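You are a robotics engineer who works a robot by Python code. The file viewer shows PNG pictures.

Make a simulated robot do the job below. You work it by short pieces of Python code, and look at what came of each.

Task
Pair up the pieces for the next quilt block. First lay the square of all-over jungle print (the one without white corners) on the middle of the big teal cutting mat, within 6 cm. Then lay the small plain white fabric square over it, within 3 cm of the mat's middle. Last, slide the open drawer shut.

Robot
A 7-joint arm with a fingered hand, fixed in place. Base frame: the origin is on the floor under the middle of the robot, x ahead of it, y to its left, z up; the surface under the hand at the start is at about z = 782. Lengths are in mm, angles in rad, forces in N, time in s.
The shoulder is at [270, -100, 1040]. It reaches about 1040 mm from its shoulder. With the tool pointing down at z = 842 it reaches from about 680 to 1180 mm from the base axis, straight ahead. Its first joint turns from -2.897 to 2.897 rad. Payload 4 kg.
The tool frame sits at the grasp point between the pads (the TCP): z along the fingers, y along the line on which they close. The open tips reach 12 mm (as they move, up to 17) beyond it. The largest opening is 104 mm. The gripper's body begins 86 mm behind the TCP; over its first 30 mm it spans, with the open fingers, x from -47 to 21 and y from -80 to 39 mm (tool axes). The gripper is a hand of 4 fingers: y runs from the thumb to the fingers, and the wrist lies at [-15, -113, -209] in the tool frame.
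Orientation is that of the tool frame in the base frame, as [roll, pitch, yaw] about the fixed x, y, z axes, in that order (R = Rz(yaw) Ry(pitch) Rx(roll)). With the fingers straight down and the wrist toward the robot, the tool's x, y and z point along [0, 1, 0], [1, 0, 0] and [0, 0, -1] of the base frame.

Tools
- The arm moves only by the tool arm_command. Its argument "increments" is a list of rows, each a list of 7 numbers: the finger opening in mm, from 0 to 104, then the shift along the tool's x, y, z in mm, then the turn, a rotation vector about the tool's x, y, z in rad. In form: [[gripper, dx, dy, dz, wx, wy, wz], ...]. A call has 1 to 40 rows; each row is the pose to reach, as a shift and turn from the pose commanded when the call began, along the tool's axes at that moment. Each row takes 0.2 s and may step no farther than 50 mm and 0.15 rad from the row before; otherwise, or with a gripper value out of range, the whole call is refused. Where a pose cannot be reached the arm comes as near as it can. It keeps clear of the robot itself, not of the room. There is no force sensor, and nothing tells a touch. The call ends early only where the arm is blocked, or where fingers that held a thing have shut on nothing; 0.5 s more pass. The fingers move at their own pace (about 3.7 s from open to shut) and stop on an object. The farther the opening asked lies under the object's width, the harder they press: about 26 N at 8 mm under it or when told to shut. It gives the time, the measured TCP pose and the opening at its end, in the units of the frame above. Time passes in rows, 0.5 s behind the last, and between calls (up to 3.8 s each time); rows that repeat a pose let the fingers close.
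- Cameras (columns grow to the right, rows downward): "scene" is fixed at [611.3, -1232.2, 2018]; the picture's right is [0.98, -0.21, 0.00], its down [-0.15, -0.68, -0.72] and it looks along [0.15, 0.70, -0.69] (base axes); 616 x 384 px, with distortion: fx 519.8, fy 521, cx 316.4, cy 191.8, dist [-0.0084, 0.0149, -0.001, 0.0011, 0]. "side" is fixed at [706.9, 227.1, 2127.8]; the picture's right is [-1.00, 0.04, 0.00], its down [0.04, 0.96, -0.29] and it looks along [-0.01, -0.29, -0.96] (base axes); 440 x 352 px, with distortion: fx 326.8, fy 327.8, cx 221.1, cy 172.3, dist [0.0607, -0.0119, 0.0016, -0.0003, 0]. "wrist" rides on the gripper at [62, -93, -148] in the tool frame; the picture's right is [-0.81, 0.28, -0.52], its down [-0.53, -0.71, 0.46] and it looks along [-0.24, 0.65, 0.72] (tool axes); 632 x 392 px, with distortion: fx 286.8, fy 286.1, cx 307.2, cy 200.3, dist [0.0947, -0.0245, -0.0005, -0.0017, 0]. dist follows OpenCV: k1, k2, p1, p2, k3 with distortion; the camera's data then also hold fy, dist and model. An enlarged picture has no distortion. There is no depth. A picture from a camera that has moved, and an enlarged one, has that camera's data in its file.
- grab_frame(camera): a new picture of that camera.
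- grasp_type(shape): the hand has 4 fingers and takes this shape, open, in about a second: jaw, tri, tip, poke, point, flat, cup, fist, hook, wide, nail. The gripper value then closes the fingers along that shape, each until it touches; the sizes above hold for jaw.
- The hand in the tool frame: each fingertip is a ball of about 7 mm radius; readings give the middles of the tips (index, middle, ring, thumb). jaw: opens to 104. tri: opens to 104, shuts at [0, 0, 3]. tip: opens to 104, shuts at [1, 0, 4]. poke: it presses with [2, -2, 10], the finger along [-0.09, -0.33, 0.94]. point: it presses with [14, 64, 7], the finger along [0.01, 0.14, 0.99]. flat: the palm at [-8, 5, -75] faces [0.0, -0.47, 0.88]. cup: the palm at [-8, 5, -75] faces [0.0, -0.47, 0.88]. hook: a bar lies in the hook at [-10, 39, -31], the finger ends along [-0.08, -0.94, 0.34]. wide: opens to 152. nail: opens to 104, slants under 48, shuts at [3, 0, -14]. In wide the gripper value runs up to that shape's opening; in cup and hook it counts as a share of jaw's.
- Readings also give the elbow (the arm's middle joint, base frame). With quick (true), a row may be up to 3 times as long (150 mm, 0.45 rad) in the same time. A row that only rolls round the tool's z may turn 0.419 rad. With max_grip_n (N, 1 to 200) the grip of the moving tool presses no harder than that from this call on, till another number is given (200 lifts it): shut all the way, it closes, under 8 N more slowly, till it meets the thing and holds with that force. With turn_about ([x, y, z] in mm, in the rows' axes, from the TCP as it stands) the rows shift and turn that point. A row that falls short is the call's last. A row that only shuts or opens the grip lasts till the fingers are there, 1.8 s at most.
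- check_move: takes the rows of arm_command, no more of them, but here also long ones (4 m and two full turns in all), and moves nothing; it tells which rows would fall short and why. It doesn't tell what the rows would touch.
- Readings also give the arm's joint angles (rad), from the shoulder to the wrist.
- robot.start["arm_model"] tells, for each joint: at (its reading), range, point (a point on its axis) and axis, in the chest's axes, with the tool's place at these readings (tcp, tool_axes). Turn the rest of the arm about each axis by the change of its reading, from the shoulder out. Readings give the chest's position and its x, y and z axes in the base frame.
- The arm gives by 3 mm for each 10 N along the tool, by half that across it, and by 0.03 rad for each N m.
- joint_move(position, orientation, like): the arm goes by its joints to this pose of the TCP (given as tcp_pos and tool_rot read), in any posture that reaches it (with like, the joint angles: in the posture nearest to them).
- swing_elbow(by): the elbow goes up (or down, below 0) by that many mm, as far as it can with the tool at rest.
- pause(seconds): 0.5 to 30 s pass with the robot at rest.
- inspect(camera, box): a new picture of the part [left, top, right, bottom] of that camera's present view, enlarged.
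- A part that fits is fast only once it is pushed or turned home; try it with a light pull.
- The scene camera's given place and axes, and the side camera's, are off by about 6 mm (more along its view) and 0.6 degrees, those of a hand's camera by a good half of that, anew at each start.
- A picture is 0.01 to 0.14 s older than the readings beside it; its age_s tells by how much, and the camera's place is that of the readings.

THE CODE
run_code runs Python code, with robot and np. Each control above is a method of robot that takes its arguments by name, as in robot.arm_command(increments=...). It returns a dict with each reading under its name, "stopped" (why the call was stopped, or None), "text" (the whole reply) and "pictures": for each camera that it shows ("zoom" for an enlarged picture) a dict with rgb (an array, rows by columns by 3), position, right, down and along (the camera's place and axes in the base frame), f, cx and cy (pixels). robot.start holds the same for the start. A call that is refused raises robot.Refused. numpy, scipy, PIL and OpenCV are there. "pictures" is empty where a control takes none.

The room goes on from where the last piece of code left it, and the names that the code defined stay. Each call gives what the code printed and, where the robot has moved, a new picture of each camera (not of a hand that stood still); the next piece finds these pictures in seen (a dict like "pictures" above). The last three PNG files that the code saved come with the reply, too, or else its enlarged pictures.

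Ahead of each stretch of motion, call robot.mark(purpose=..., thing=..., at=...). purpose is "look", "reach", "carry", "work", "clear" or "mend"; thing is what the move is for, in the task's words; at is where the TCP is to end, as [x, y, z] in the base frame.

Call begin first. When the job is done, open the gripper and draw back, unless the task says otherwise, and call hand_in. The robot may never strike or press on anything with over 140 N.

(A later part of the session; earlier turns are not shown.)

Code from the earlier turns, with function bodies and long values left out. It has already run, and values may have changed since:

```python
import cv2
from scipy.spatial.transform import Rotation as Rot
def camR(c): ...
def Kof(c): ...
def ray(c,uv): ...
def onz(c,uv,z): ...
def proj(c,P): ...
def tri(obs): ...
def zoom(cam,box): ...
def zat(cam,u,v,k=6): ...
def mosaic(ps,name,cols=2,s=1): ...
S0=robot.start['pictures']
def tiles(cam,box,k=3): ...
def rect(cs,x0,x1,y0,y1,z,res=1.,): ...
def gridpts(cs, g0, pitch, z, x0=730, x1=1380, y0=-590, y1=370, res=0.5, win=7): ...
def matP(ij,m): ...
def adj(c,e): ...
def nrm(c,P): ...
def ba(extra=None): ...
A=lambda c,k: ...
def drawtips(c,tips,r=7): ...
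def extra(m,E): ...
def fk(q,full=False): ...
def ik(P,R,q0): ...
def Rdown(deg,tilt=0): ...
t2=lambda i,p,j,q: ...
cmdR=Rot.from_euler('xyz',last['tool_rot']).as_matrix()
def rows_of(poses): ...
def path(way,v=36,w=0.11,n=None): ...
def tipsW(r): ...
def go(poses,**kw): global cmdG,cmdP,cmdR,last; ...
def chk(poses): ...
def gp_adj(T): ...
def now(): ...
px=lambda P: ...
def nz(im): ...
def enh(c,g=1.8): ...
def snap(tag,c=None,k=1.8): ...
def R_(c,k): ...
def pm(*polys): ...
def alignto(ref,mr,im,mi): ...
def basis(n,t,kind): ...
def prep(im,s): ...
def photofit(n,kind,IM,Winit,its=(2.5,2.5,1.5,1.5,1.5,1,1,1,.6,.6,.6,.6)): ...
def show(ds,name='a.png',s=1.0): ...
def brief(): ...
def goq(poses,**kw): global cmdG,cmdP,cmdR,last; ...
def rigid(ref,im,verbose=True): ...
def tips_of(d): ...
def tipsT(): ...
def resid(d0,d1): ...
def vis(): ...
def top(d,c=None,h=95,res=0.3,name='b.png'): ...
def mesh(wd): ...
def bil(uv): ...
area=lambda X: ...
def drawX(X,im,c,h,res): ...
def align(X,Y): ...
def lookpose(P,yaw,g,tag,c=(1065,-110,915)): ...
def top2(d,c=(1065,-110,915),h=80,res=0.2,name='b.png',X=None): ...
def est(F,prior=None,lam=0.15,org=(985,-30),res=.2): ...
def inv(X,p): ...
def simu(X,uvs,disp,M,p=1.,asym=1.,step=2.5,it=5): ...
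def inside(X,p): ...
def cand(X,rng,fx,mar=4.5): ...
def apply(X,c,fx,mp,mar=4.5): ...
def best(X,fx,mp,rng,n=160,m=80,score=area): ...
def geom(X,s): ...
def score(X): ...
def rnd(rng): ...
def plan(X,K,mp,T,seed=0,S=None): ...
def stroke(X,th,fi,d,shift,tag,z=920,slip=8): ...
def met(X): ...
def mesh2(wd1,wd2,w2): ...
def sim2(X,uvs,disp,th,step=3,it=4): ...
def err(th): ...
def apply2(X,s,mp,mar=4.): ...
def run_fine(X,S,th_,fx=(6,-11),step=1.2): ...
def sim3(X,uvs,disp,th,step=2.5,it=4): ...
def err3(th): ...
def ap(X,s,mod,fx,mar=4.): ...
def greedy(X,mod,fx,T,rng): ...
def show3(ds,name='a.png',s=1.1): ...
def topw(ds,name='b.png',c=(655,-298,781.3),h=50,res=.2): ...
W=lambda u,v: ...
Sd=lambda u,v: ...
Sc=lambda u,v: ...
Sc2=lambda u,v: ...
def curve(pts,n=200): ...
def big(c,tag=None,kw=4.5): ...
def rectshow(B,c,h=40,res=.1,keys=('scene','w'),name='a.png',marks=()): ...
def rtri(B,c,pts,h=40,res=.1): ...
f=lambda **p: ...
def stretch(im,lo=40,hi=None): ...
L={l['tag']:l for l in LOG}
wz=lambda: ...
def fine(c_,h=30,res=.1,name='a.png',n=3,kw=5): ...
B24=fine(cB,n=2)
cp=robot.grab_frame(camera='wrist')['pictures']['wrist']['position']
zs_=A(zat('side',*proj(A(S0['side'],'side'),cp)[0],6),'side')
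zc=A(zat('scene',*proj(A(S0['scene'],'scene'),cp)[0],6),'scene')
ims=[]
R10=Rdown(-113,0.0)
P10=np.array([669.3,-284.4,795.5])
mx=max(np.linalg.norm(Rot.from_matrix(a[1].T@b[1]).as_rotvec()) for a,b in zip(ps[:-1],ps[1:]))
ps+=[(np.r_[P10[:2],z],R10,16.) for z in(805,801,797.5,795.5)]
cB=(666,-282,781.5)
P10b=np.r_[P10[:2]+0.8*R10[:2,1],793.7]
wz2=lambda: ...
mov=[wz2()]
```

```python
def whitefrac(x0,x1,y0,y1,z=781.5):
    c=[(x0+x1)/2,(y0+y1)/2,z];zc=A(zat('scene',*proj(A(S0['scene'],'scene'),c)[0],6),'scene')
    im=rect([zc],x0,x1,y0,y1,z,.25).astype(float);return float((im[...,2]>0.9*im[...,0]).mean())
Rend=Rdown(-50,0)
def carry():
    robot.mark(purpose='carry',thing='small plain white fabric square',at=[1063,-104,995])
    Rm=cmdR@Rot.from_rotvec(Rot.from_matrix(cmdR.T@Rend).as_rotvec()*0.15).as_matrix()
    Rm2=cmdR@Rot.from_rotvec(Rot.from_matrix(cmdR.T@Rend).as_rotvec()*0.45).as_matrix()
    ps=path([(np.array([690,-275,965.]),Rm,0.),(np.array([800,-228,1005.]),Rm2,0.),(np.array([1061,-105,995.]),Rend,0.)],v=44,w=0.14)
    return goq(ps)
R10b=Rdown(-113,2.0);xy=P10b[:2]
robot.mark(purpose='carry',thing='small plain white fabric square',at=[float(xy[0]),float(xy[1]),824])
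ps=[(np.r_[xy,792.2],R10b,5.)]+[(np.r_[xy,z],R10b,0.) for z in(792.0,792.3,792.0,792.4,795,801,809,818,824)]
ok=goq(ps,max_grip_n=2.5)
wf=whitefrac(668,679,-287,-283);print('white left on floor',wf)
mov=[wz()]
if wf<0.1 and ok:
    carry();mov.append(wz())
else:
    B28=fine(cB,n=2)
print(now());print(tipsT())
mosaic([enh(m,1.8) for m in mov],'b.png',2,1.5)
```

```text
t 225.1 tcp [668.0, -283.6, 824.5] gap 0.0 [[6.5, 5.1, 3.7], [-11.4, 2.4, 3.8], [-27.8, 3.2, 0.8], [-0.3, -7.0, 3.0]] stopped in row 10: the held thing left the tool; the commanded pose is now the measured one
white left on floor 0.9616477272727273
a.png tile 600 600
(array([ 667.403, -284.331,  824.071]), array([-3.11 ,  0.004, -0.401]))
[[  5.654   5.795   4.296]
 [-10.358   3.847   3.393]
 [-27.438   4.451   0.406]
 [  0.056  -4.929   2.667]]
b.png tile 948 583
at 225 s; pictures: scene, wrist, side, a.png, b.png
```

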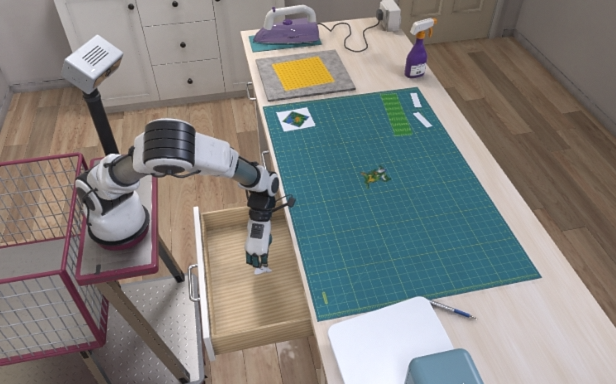

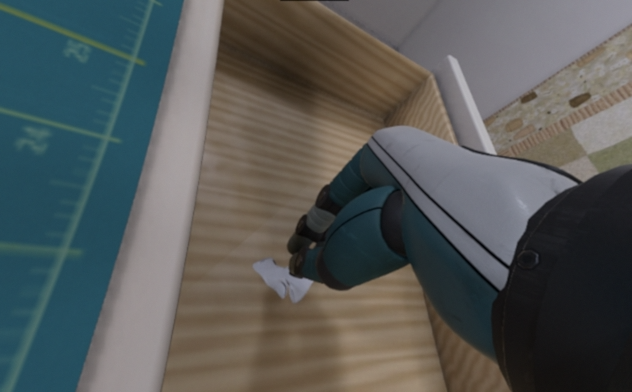

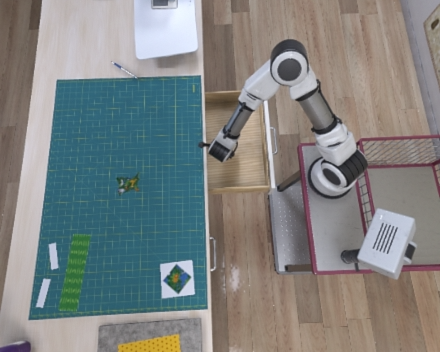

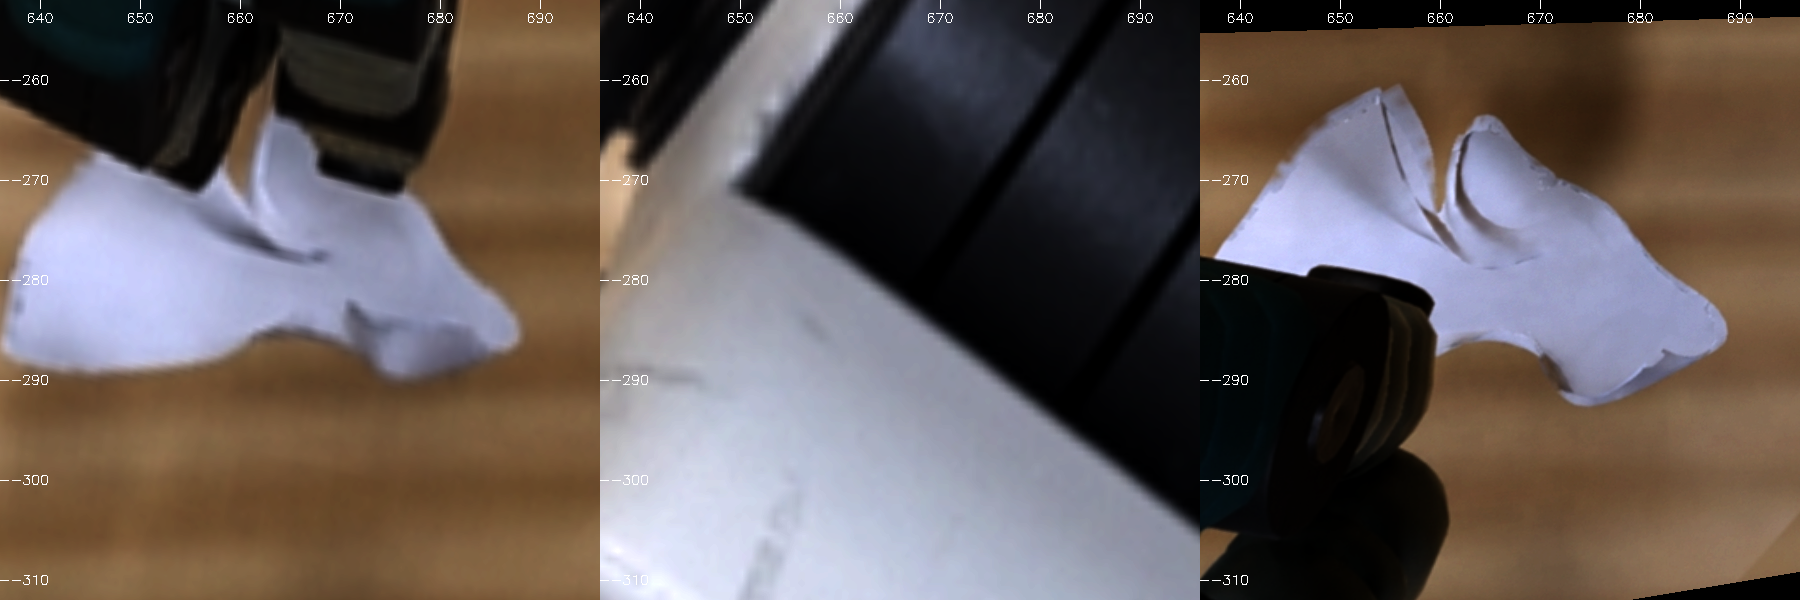

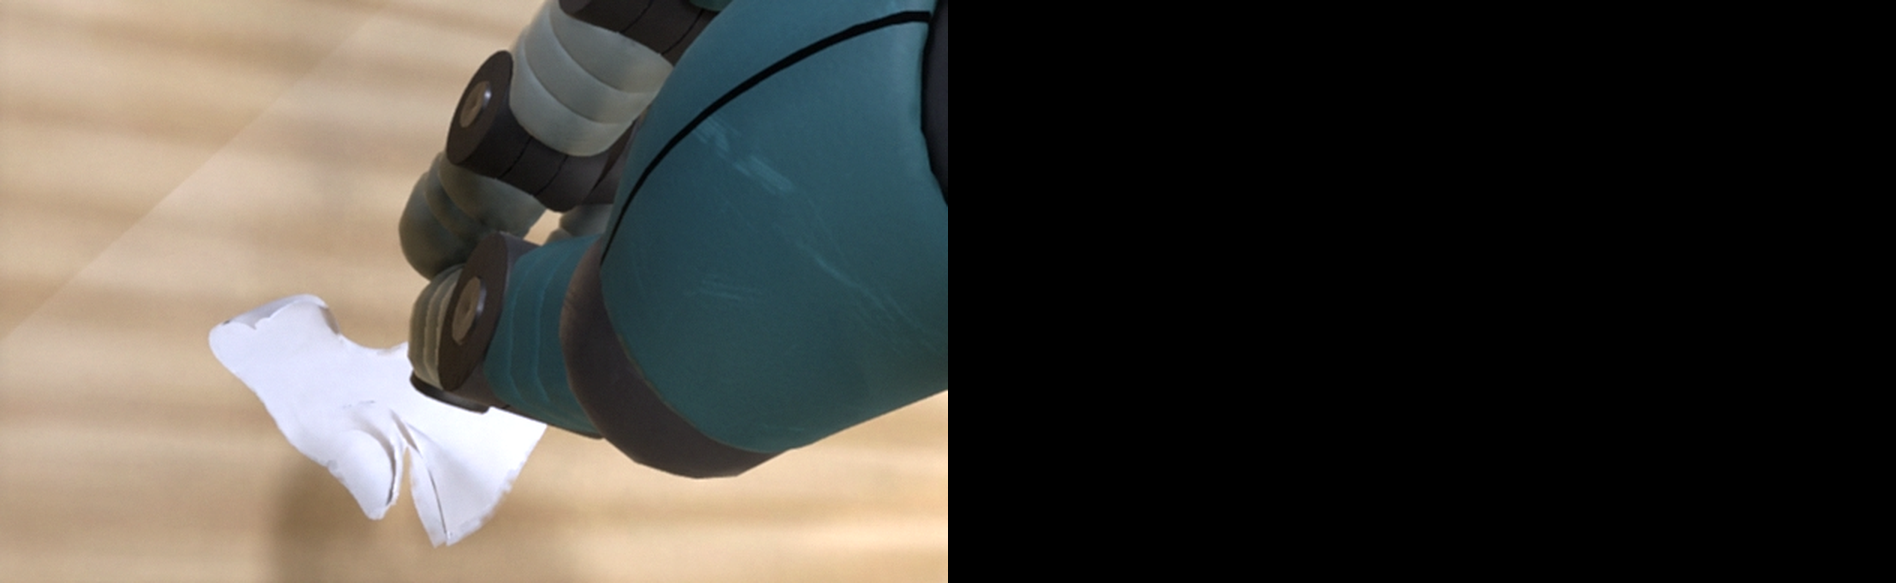

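```python
ims=[]
for k in('w 12','w 15','w 0','w lift'):
    ims.append(cv2.resize(enh(L[k]['w'],2.4)[10:170,310:470],None,fx=3,fy=3,interpolation=cv2.INTER_CUBIC))
for k in('w 12','w 15','w 0','w lift'):
    ims.append(cv2.resize(enh(L[k]['side'],1.7)[130:226,160:256],None,fx=5,fy=5,interpolation=cv2.INTER_CUBIC))
mosaic(ims,'a.png',4)
zc=zat('scene',*proj(A(S0['scene'],'scene'),[665,-286,820])[0],6)
mosaic([cv2.resize(enh(zc,2.0)[112:272,228:388],None,fx=5,fy=5,interpolation=cv2.INTER_CUBIC),cv2.resize(enh(B24['scene'],1.8)[112:272,228:388],None,fx=5,fy=5,interpolation=cv2.INTER_CUBIC)],'b.png',2)
```

```text
a.png tile 480 480
b.png tile 800 800
at 225 s; pictures: a.png, b.png
```

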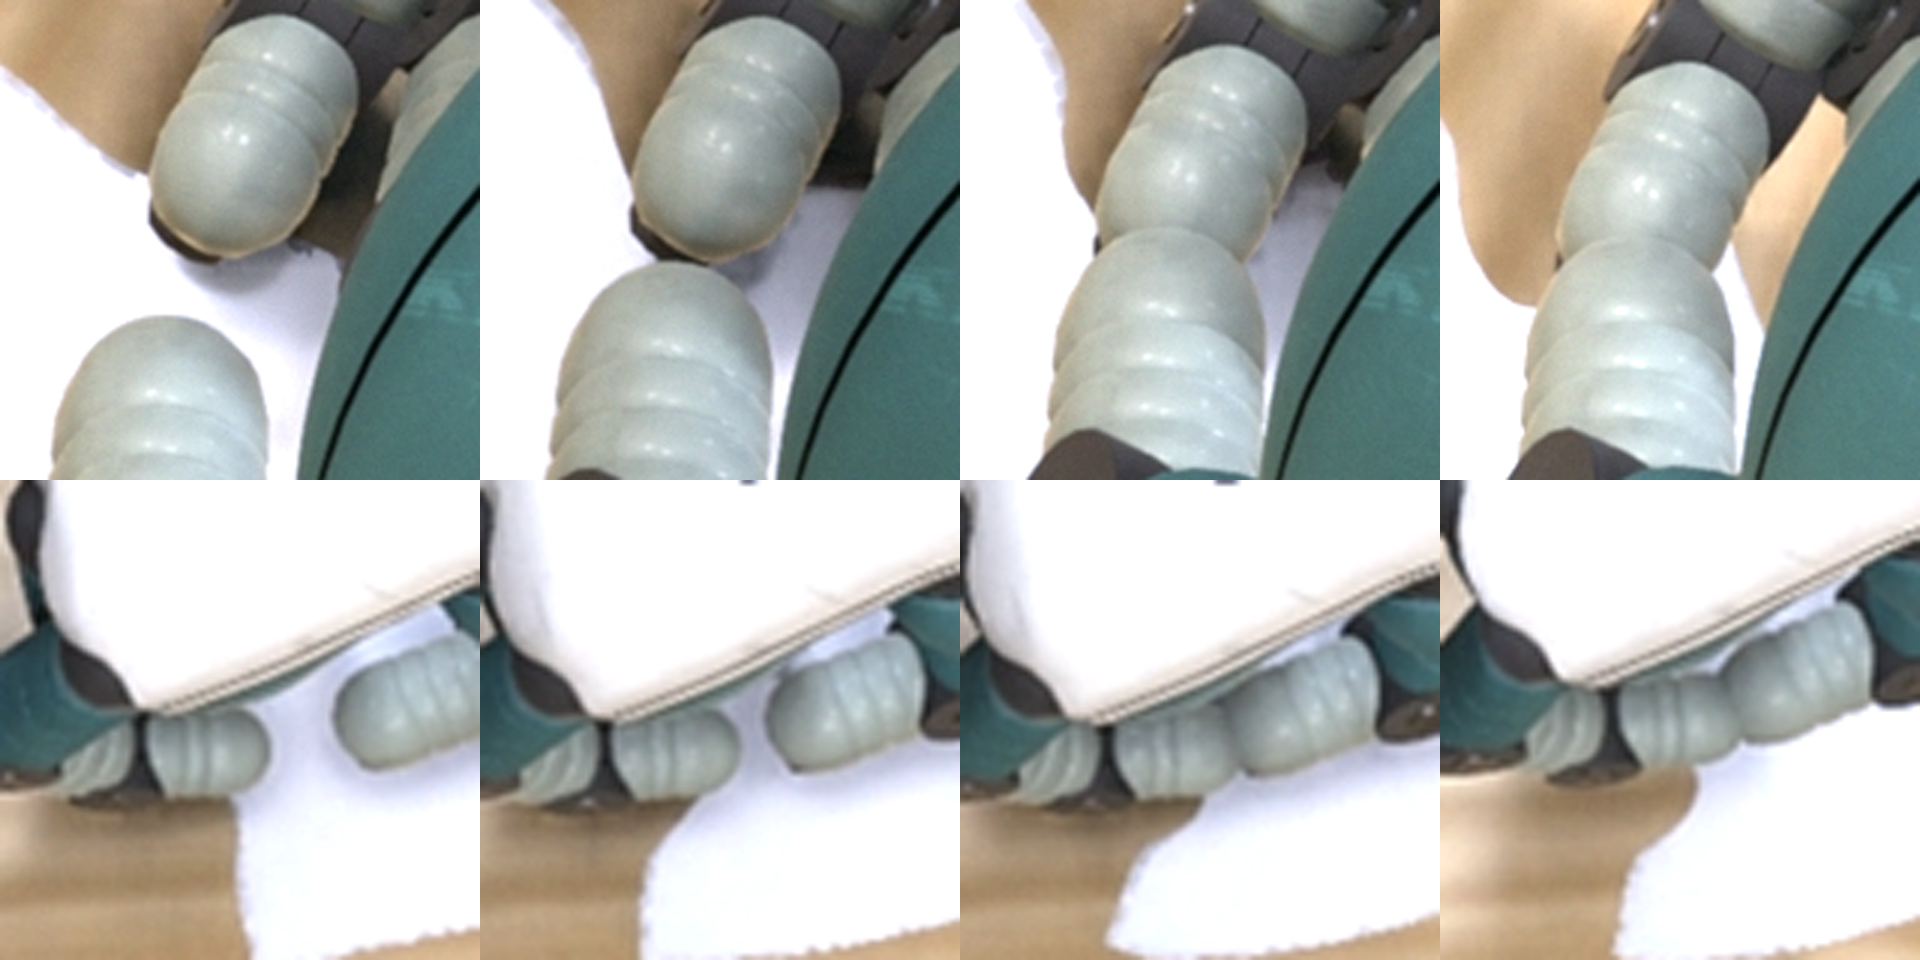

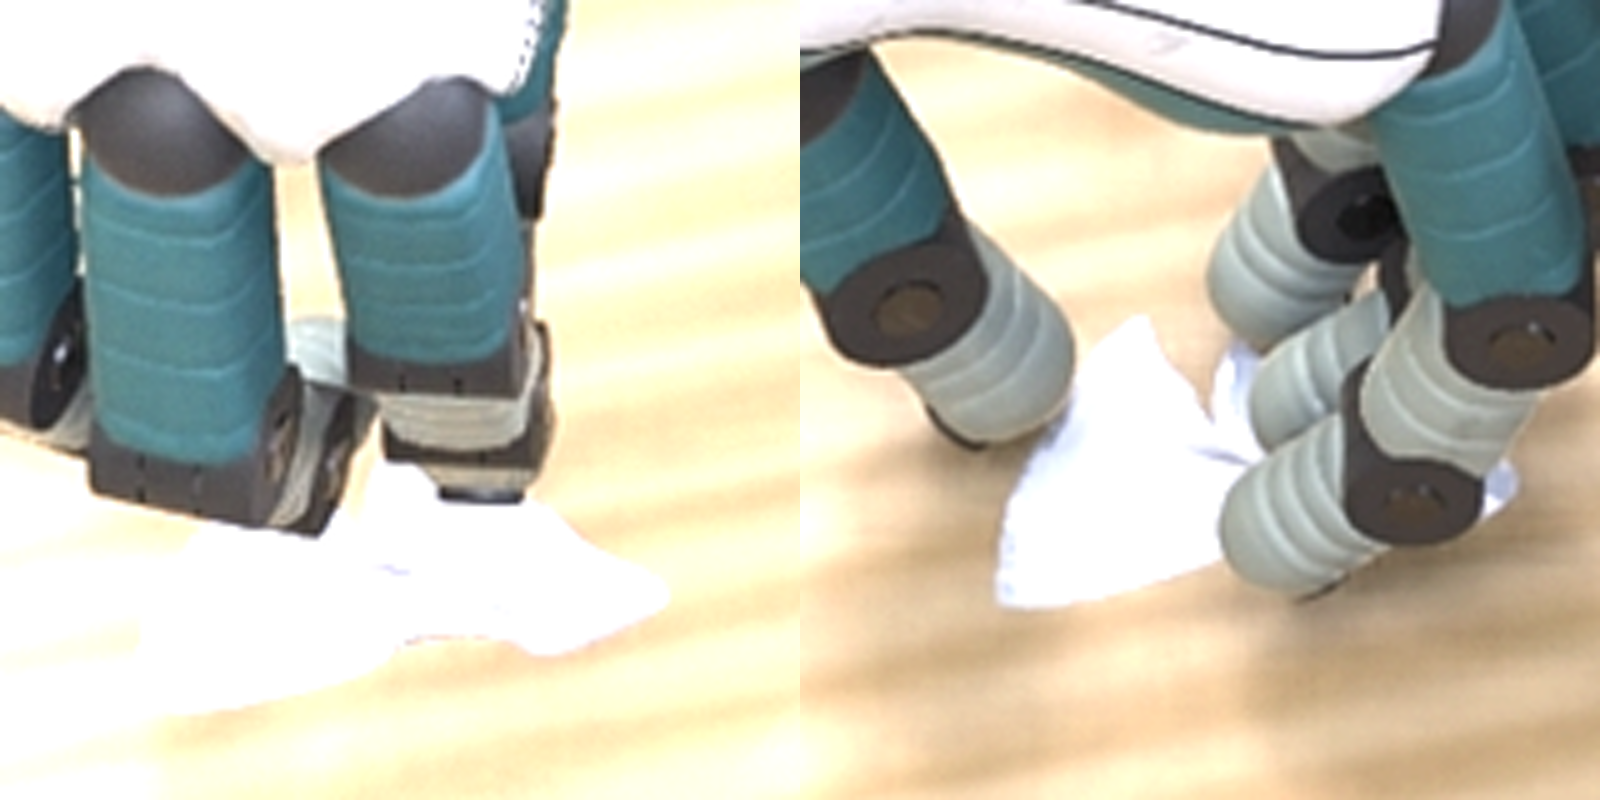

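```python
R11=Rdown(-78,1.0)
belly=np.array([677.,-290.5,0]);xh,yh=R11[:,0]*[1,1,0],R11[:,1]*[1,1,0]
P11=belly+yh*(9.5-22)-xh*6;P11[2]=793.0
ps=path([(np.r_[P11[:2],806.],R11,30.)],w=0.145)
ps=[(p,r,30.) for p,r,g in ps]+[(np.r_[P11[:2],z],R11,30.) for z in(802,797.5,794.5,793.0)]
robot.mark(purpose='mend',thing='small plain white fabric square',at=P11.round(1).tolist())
ok=goq(ps,max_grip_n=1)
print(P11,now());print(tipsT())
cB=(668,-280,781.5);B29=fine(cB,n=1)
mov=[wz()];mosaic([enh(m,1.8) for m in mov],'b.png',1,1.5)
```

```text
t 227.8 tcp [668.2, -282.5, 792.8] gap 29.9 [[6.0, 21.8, 4.4], [-10.7, 20.5, 3.9], [-28.5, 22.3, 0.9], [0.5, -23.5, 3.8]] None
[ 668.533 -279.522  793.   ] (array([ 668.861, -281.614,  792.489]), array([-3.128, -0.001,  0.207]))
[[  5.981  22.273   3.612]
 [-11.271  21.673   3.622]
 [-27.961  23.184   0.595]
 [  0.041 -21.939   3.383]]
a.png tile 600 600
b.png tile 948 583
at 228 s; pictures: scene, wrist, side, a.png, b.png
```

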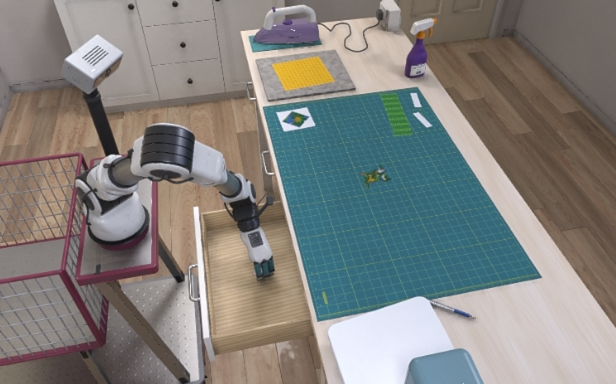

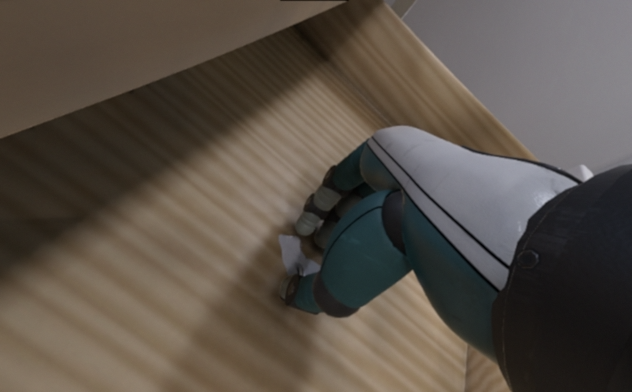

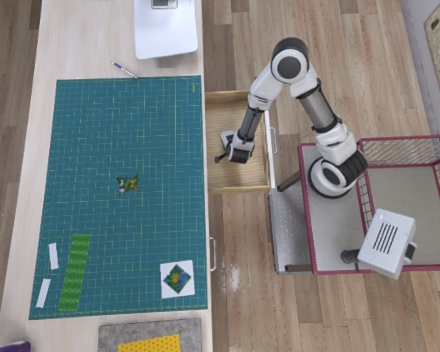

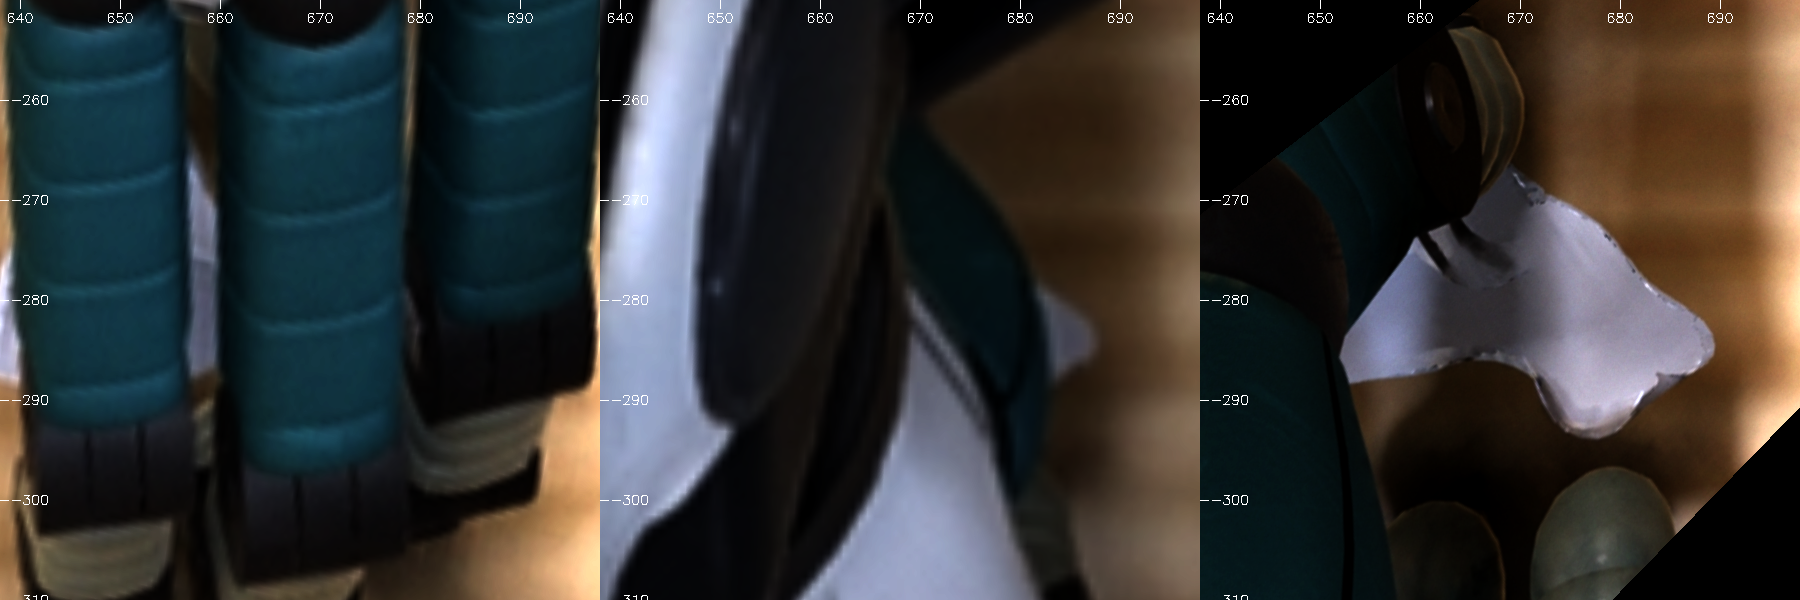

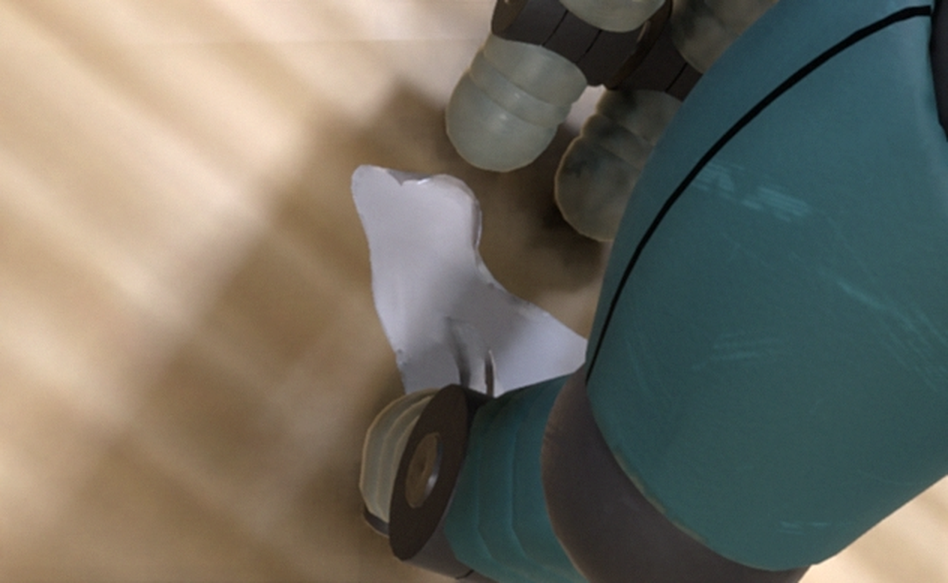

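```python
f=-yh/np.linalg.norm(yh);up=np.array([0,0,1.])
ps=[(P11+f*a+up*b,R11,30.) for a,b in((4,0.3),(8,1.0),(13,5.0),(18,8.5))]
robot.mark(purpose='work',thing='small plain white fabric square',at=ps[-1][0].round(1).tolist())
ok=goq(ps,max_grip_n=1)
print(now());print(tipsT())
cB=(666,-272,781.5);B30=fine(cB,n=1)
mov.append(wz());mosaic([enh(m,1.8) for m in mov],'b.png',2,1.5)
```

```text
t 229.1 tcp [664.0, -261.1, 801.5] gap 30.3 [[6.0, 21.8, 4.4], [-11.4, 22.9, 4.1], [-28.5, 22.3, 0.9], [0.5, -23.5, 3.8]] None
(array([ 663.703, -263.602,  799.214]), array([-3.127,  0.   ,  0.206]))
[[  5.603  22.821   4.102]
 [-11.649  22.221   4.113]
 [-28.131  22.755   1.103]
 [ -0.129 -22.386   2.891]]
a.png tile 600 600
b.png tile 948 583
at 229 s; pictures: scene, wrist, side, a.png, b.png
```

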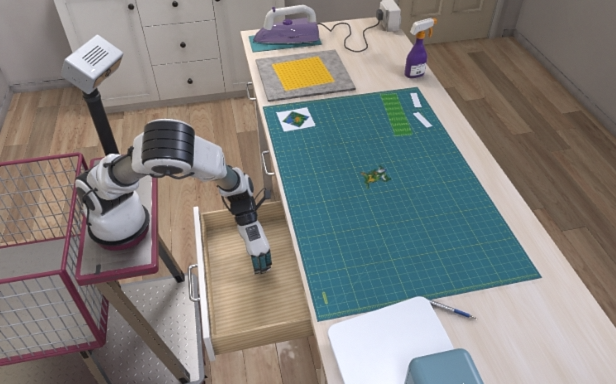

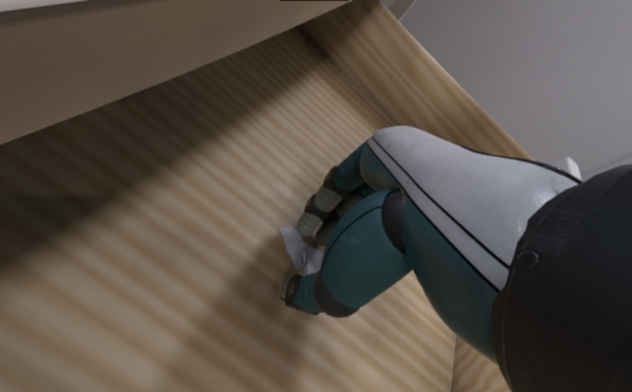

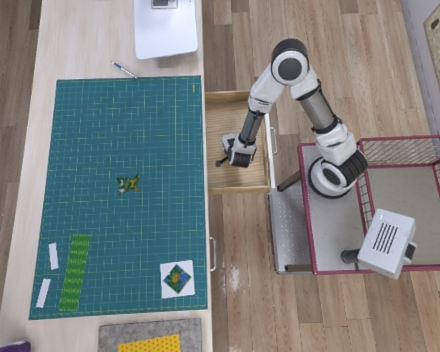

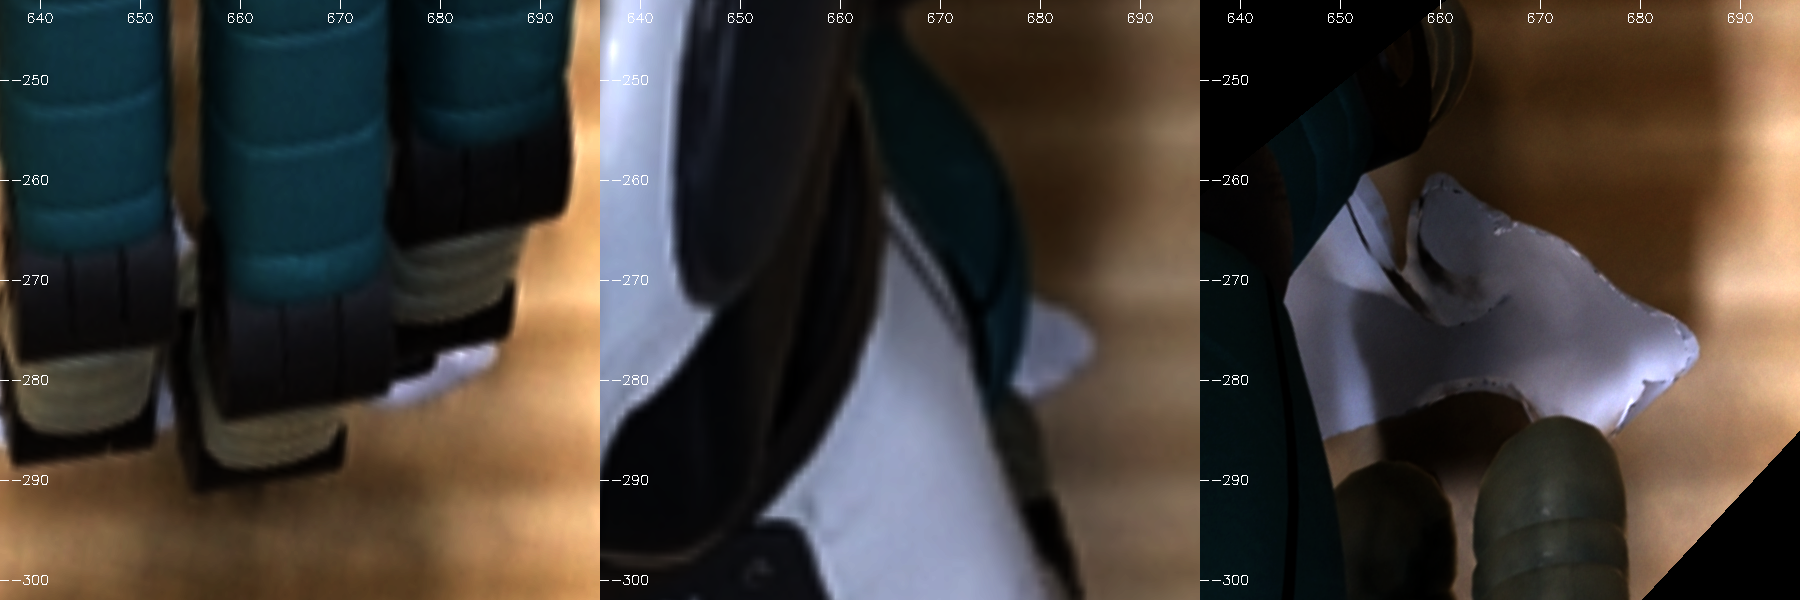

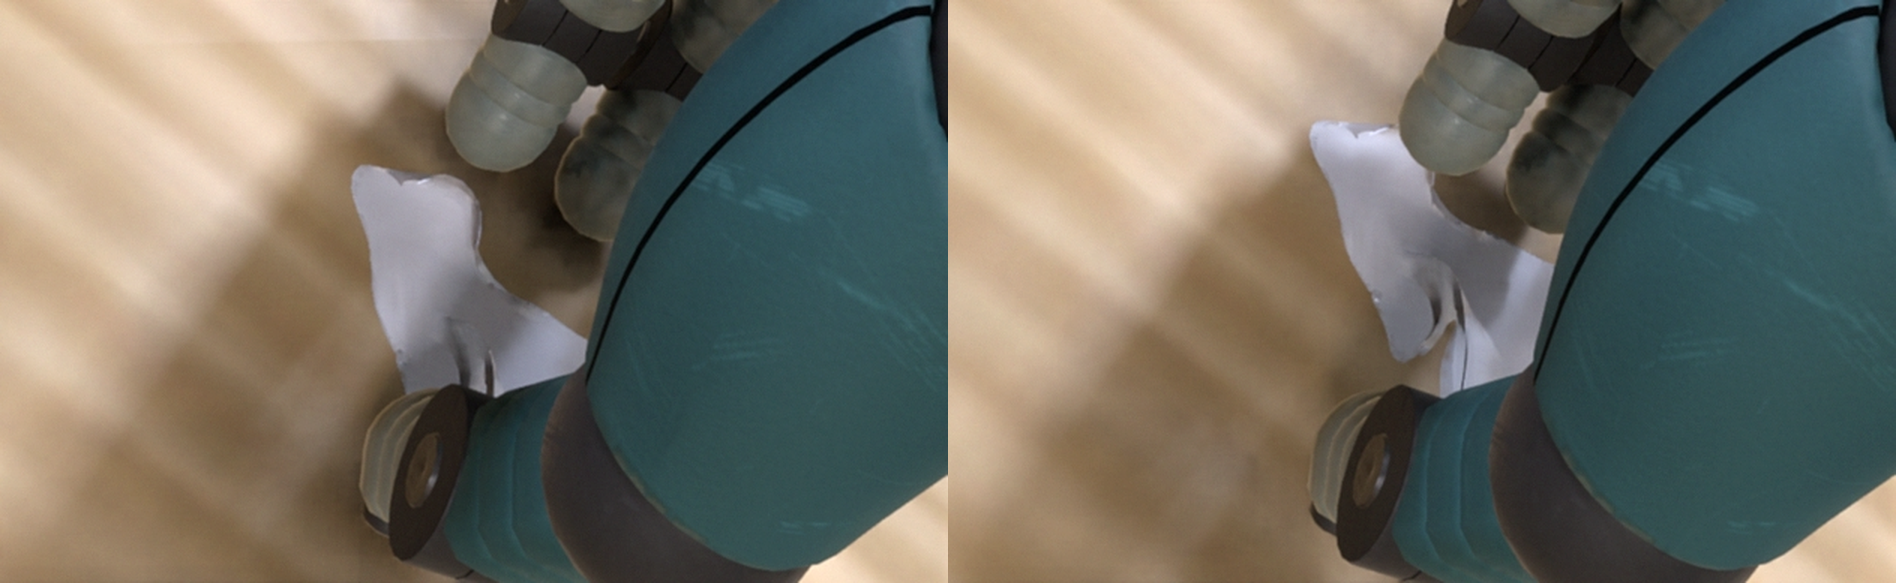

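```python
R12=Rdown(40,0.0);P12=np.array([652,-262,802.])
ps=path([(np.array([658,-262,811.]),Rdown(-55,0),60.),(np.array([652,-262,812.]),R12,100.)],w=0.145,v=10)
chk(ps+[(np.r_[P12[:2],773.],R12,100.),(np.array([635,-275,773.]),R12,100.)])
```

```text
19 would fall short: row 6, 7, 8 (row 6: joint 4 at its end (1 is at the shoulder); short by 2.0 mm and 0.052 rad; another posture of the arm reaches the last pose)
fingertips at the last pose, as now bent (base frame): [[648.0, -257.0, 769.0], [659.0, -270.0, 769.0], [670.0, -283.0, 772.0], [617.0, -291.0, 770.0]]
at 229 s; pictures: scene, wrist, side
```

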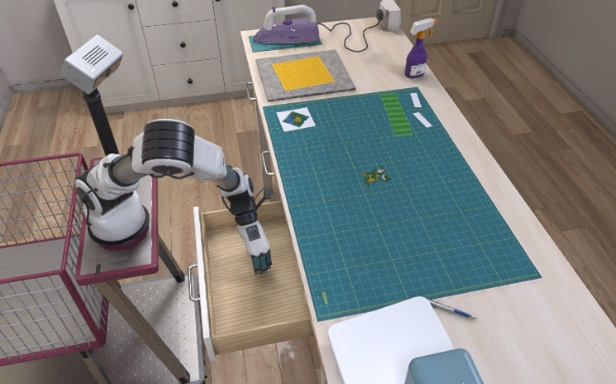

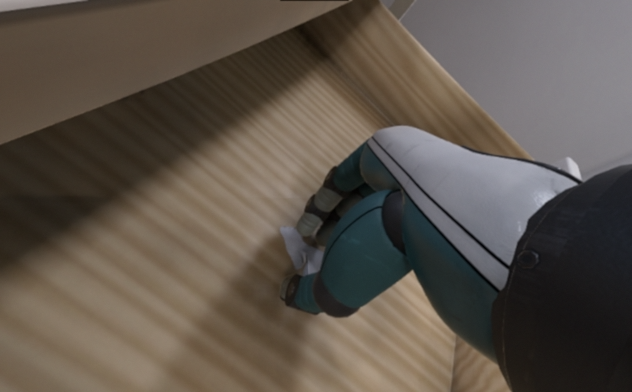

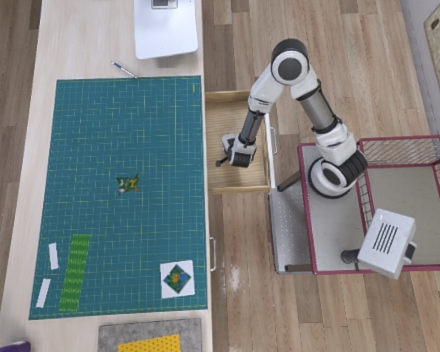

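```python
robot.mark(purpose='mend',thing='small plain white fabric square',at=[645,-267,792])
ok=goq([(np.array([667,-264,807.]),Rdown(-74,0.7),40.),(np.array([671,-267,812.]),Rdown(-67,0.5),60.)])
last=robot.grasp_type(shape='nail');cmdG=104.;brief()
P12=np.array([645,-267,792.])
ps=path([(np.array([675,-270,812.]),Rdown(-30,0.5),40.),(np.array([655,-268,808.]),Rdown(20,0),40.),(P12,R12,40.)],w=0.14,v=8)
ps=[(p,r,40.) for p,r,g in ps];chk(ps)
ok=goq(ps,max_grip_n=8)
print(now());print(tipsT())
cB=(655,-270,781.5);B31=fine(cB,n=2,kw=4)
```

```text
t 229.9 tcp [670.2, -266.9, 812.7] gap 57.0 [[5.9, 37.9, 3.7], [-11.1, 36.9, 4.5], [-28.3, 36.8, 1.0], [0.8, -36.7, 2.4]] None
t 230.8 tcp [670.0, -266.9, 812.8] gap 92.6 [[0.6, 54.5, 3.3], [-8.8, -4.1, -46.1], [-25.6, -8.4, -51.4], [-0.6, -58.8, 0.9]] None
16 every row is in reach
fingertips at the last pose, as now bent (base frame): [[686.0, -233.0, 788.0], [648.0, -277.0, 839.0], [656.0, -291.0, 847.0], [599.0, -306.0, 791.0]]
t 234.9 tcp [645.1, -268.0, 792.2] gap 40.8 [[1.3, 27.2, -13.8], [-8.7, -4.3, -47.1], [-24.8, -7.3, -55.1], [1.1, -28.0, -14.6]] None
(array([ 644.255, -268.289,  791.478]), array([-3.14 ,  0.005,  2.266]))
[[  0.29   27.657 -14.   ]
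 [ -9.589  -4.13  -47.   ]
 [-25.456  -7.    -55.   ]
 [  0.353 -28.423 -15.   ]]
a.png tile 600 600
at 235 s; pictures: scene, wrist, side, a.png
```

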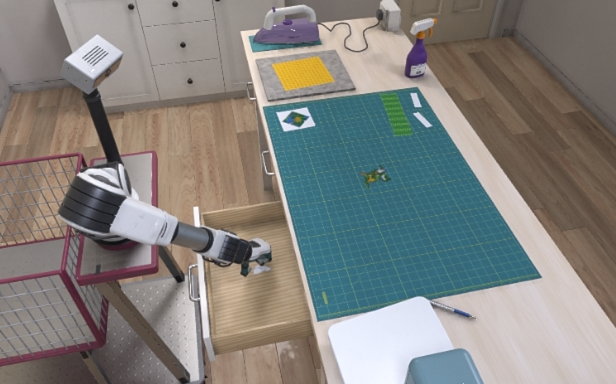

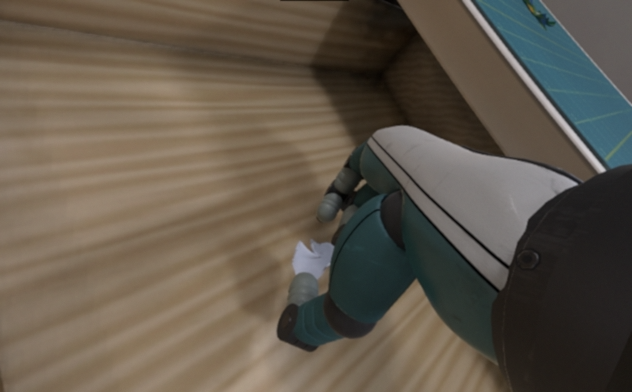

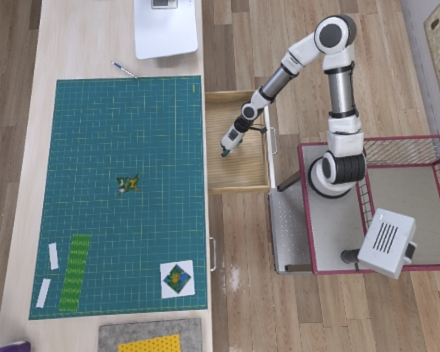

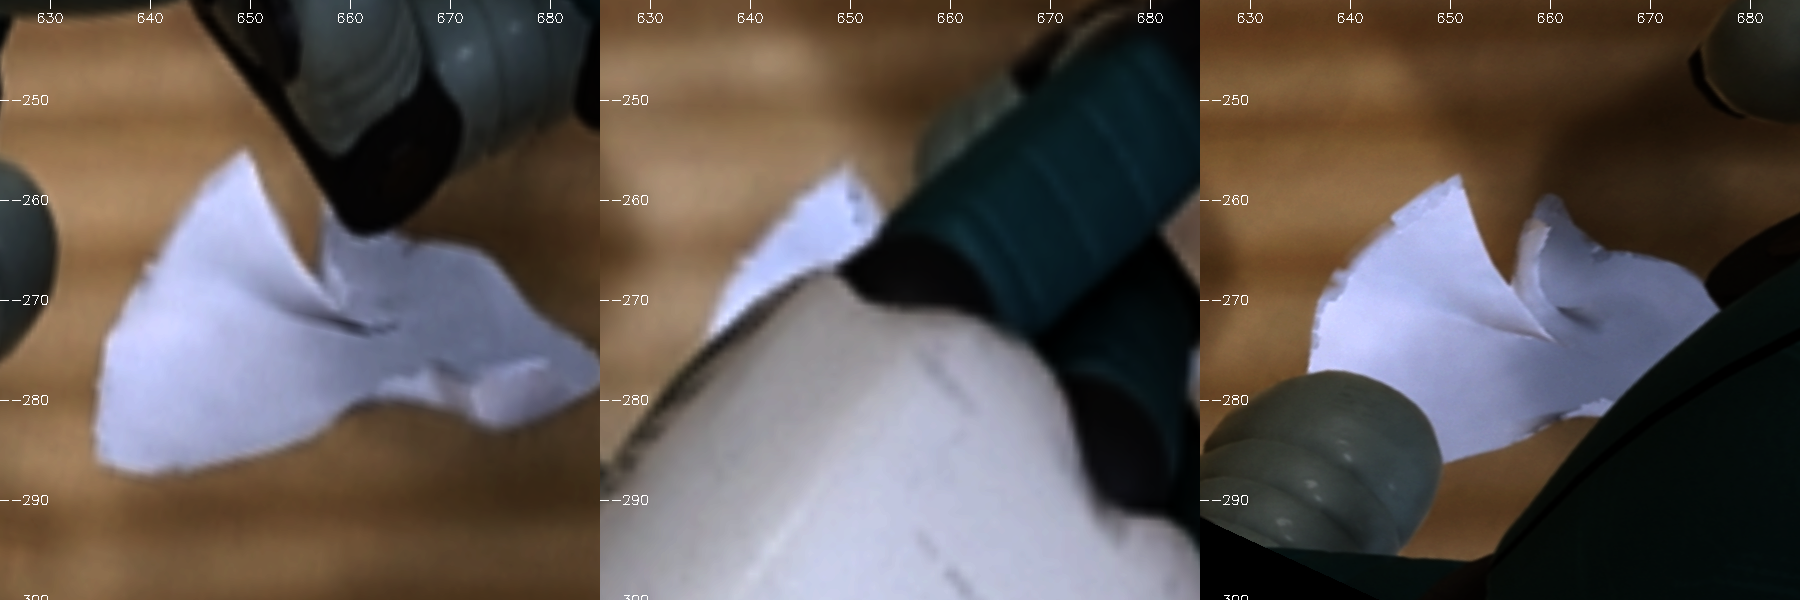

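```python
R13=Rdown(-38,0.0);P13=np.array([662.3,-271.8,776.5])
ps=path([(np.array([664,-272,789.]),R13,45.)],w=0.14,v=8)
ps=[(p,r,45.) for p,r,g in ps]+[(np.r_[P13[:2],z],R13,45.) for z in(786,782,778.5,776.5)];chk(ps)
robot.mark(purpose='reach',thing='small plain white fabric square',at=P13.tolist())
ok=goq(ps,max_grip_n=2)
print(now());print(tipsT())
cB=(662,-271,781.5);B32=fine(cB,n=2,kw=3.6)
wz3=lambda: robot.inspect(camera='wrist',box=[245,195,400,305])['pictures']['zoom']
mov=[wz3()];mosaic([enh(m,1.8) for m in mov],'b.png',1,1.5)
```

```text
16 every row is in reach
fingertips at the last pose, as now bent (base frame): [[685.0, -289.0, 791.0], [654.0, -277.0, 824.0], [641.0, -288.0, 832.0], [641.0, -254.0, 792.0]]
t 238.4 tcp [662.7, -271.6, 776.7] gap 44.8 [[1.6, 28.8, -13.4], [-8.7, -4.3, -47.1], [-24.8, -7.3, -55.1], [0.9, -30.5, -15.0]] None
(array([ 661.745, -273.995,  774.311]), array([-3.14 ,  0.004,  0.903]))
[[  0.249  29.881 -14.5  ]
 [ -9.208  -3.339 -47.5  ]
 [-25.879  -6.811 -55.5  ]
 [  0.47  -29.935 -15.5  ]]
a.png tile 600 600
b.png tile 948 583
at 238 s; pictures: scene, wrist, side, a.png, b.png
```

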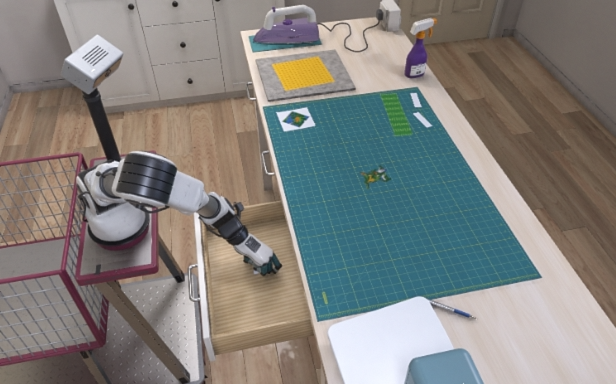

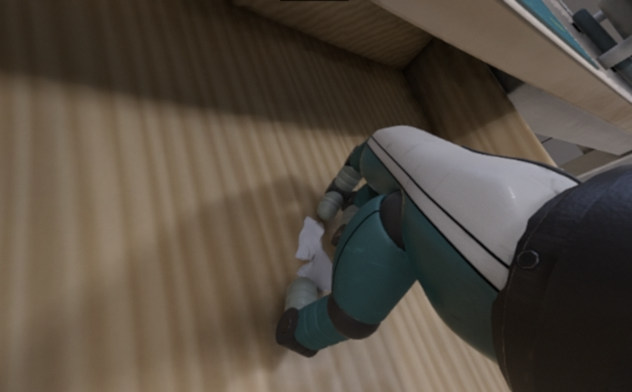

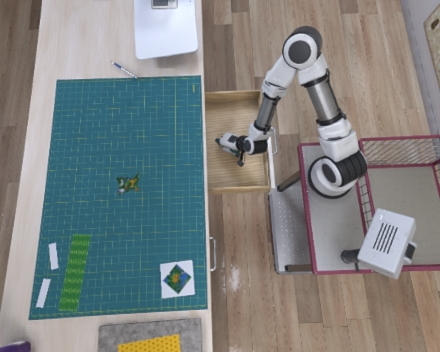

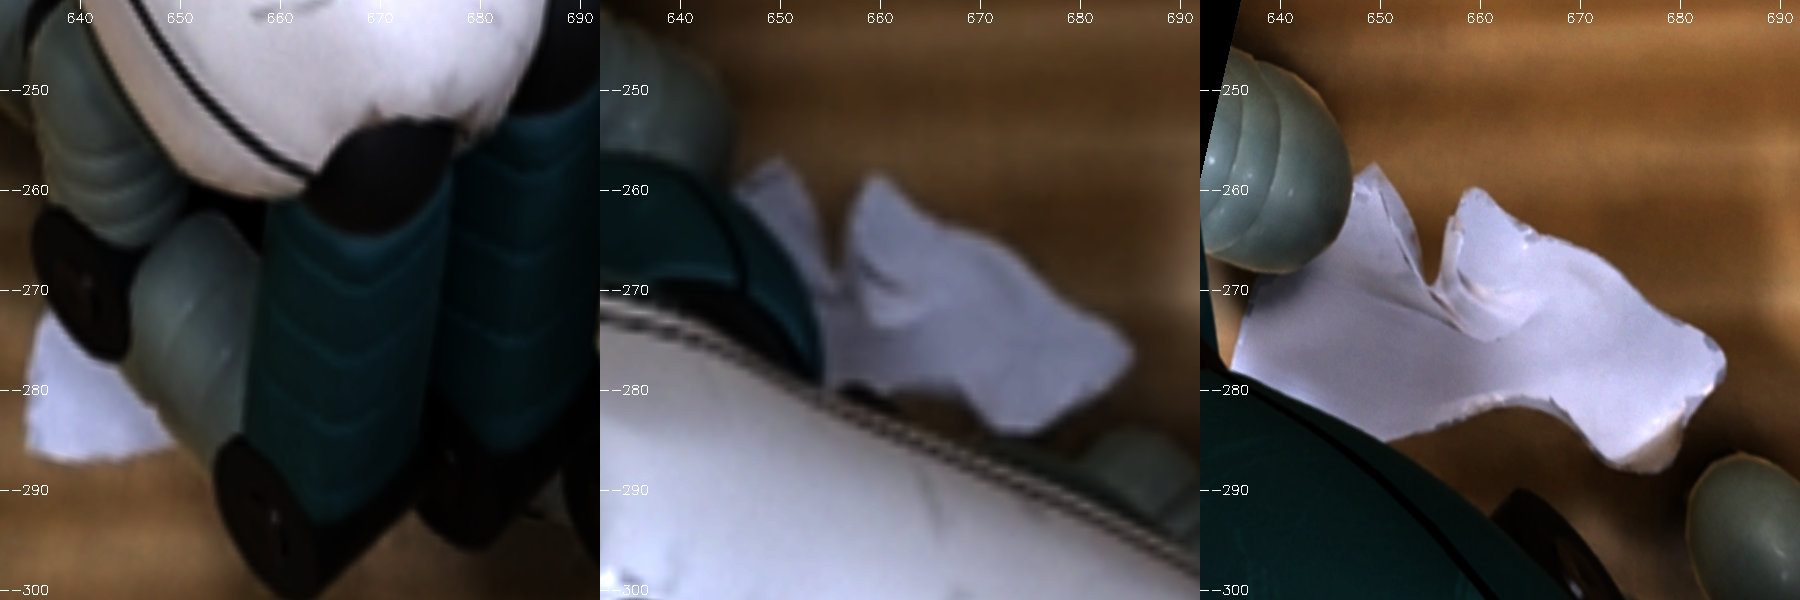

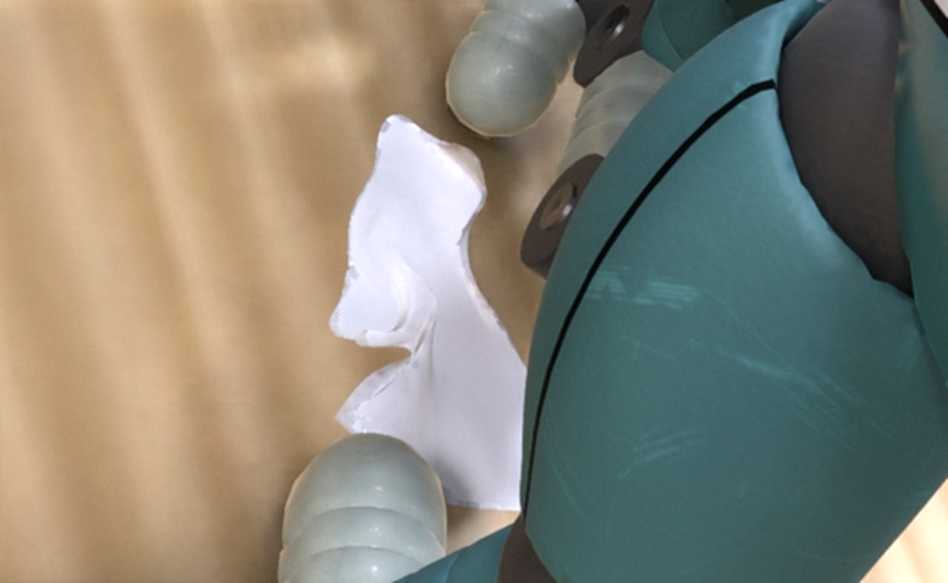

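```python
ok=goq([(P13,R13,32.)],max_grip_n=2)
print(now());print(tipsT())
B33=fine(cB,n=2,kw=3.6)
mov.append(wz3());mosaic([enh(m,1.8) for m in mov[-2:]],'b.png',2,1.5)
```

```text
t 239.5 tcp [662.6, -271.6, 776.8] gap 31.4 [[2.7, 21.4, -14.1], [-9.5, -3.4, -50.9], [-25.0, -6.9, -58.3], [2.3, -26.1, -14.8]] None
(array([ 661.69 , -273.931,  774.353]), array([-3.14 ,  0.003,  0.903]))
[[  2.687  21.631 -14.5  ]
 [ -9.208  -3.339 -50.5  ]
 [-25.879  -6.811 -58.5  ]
 [  1.356 -25.552 -15.5  ]]
a.png tile 600 600
b.png tile 948 583
at 240 s; pictures: scene, wrist, side, a.png, b.png
```

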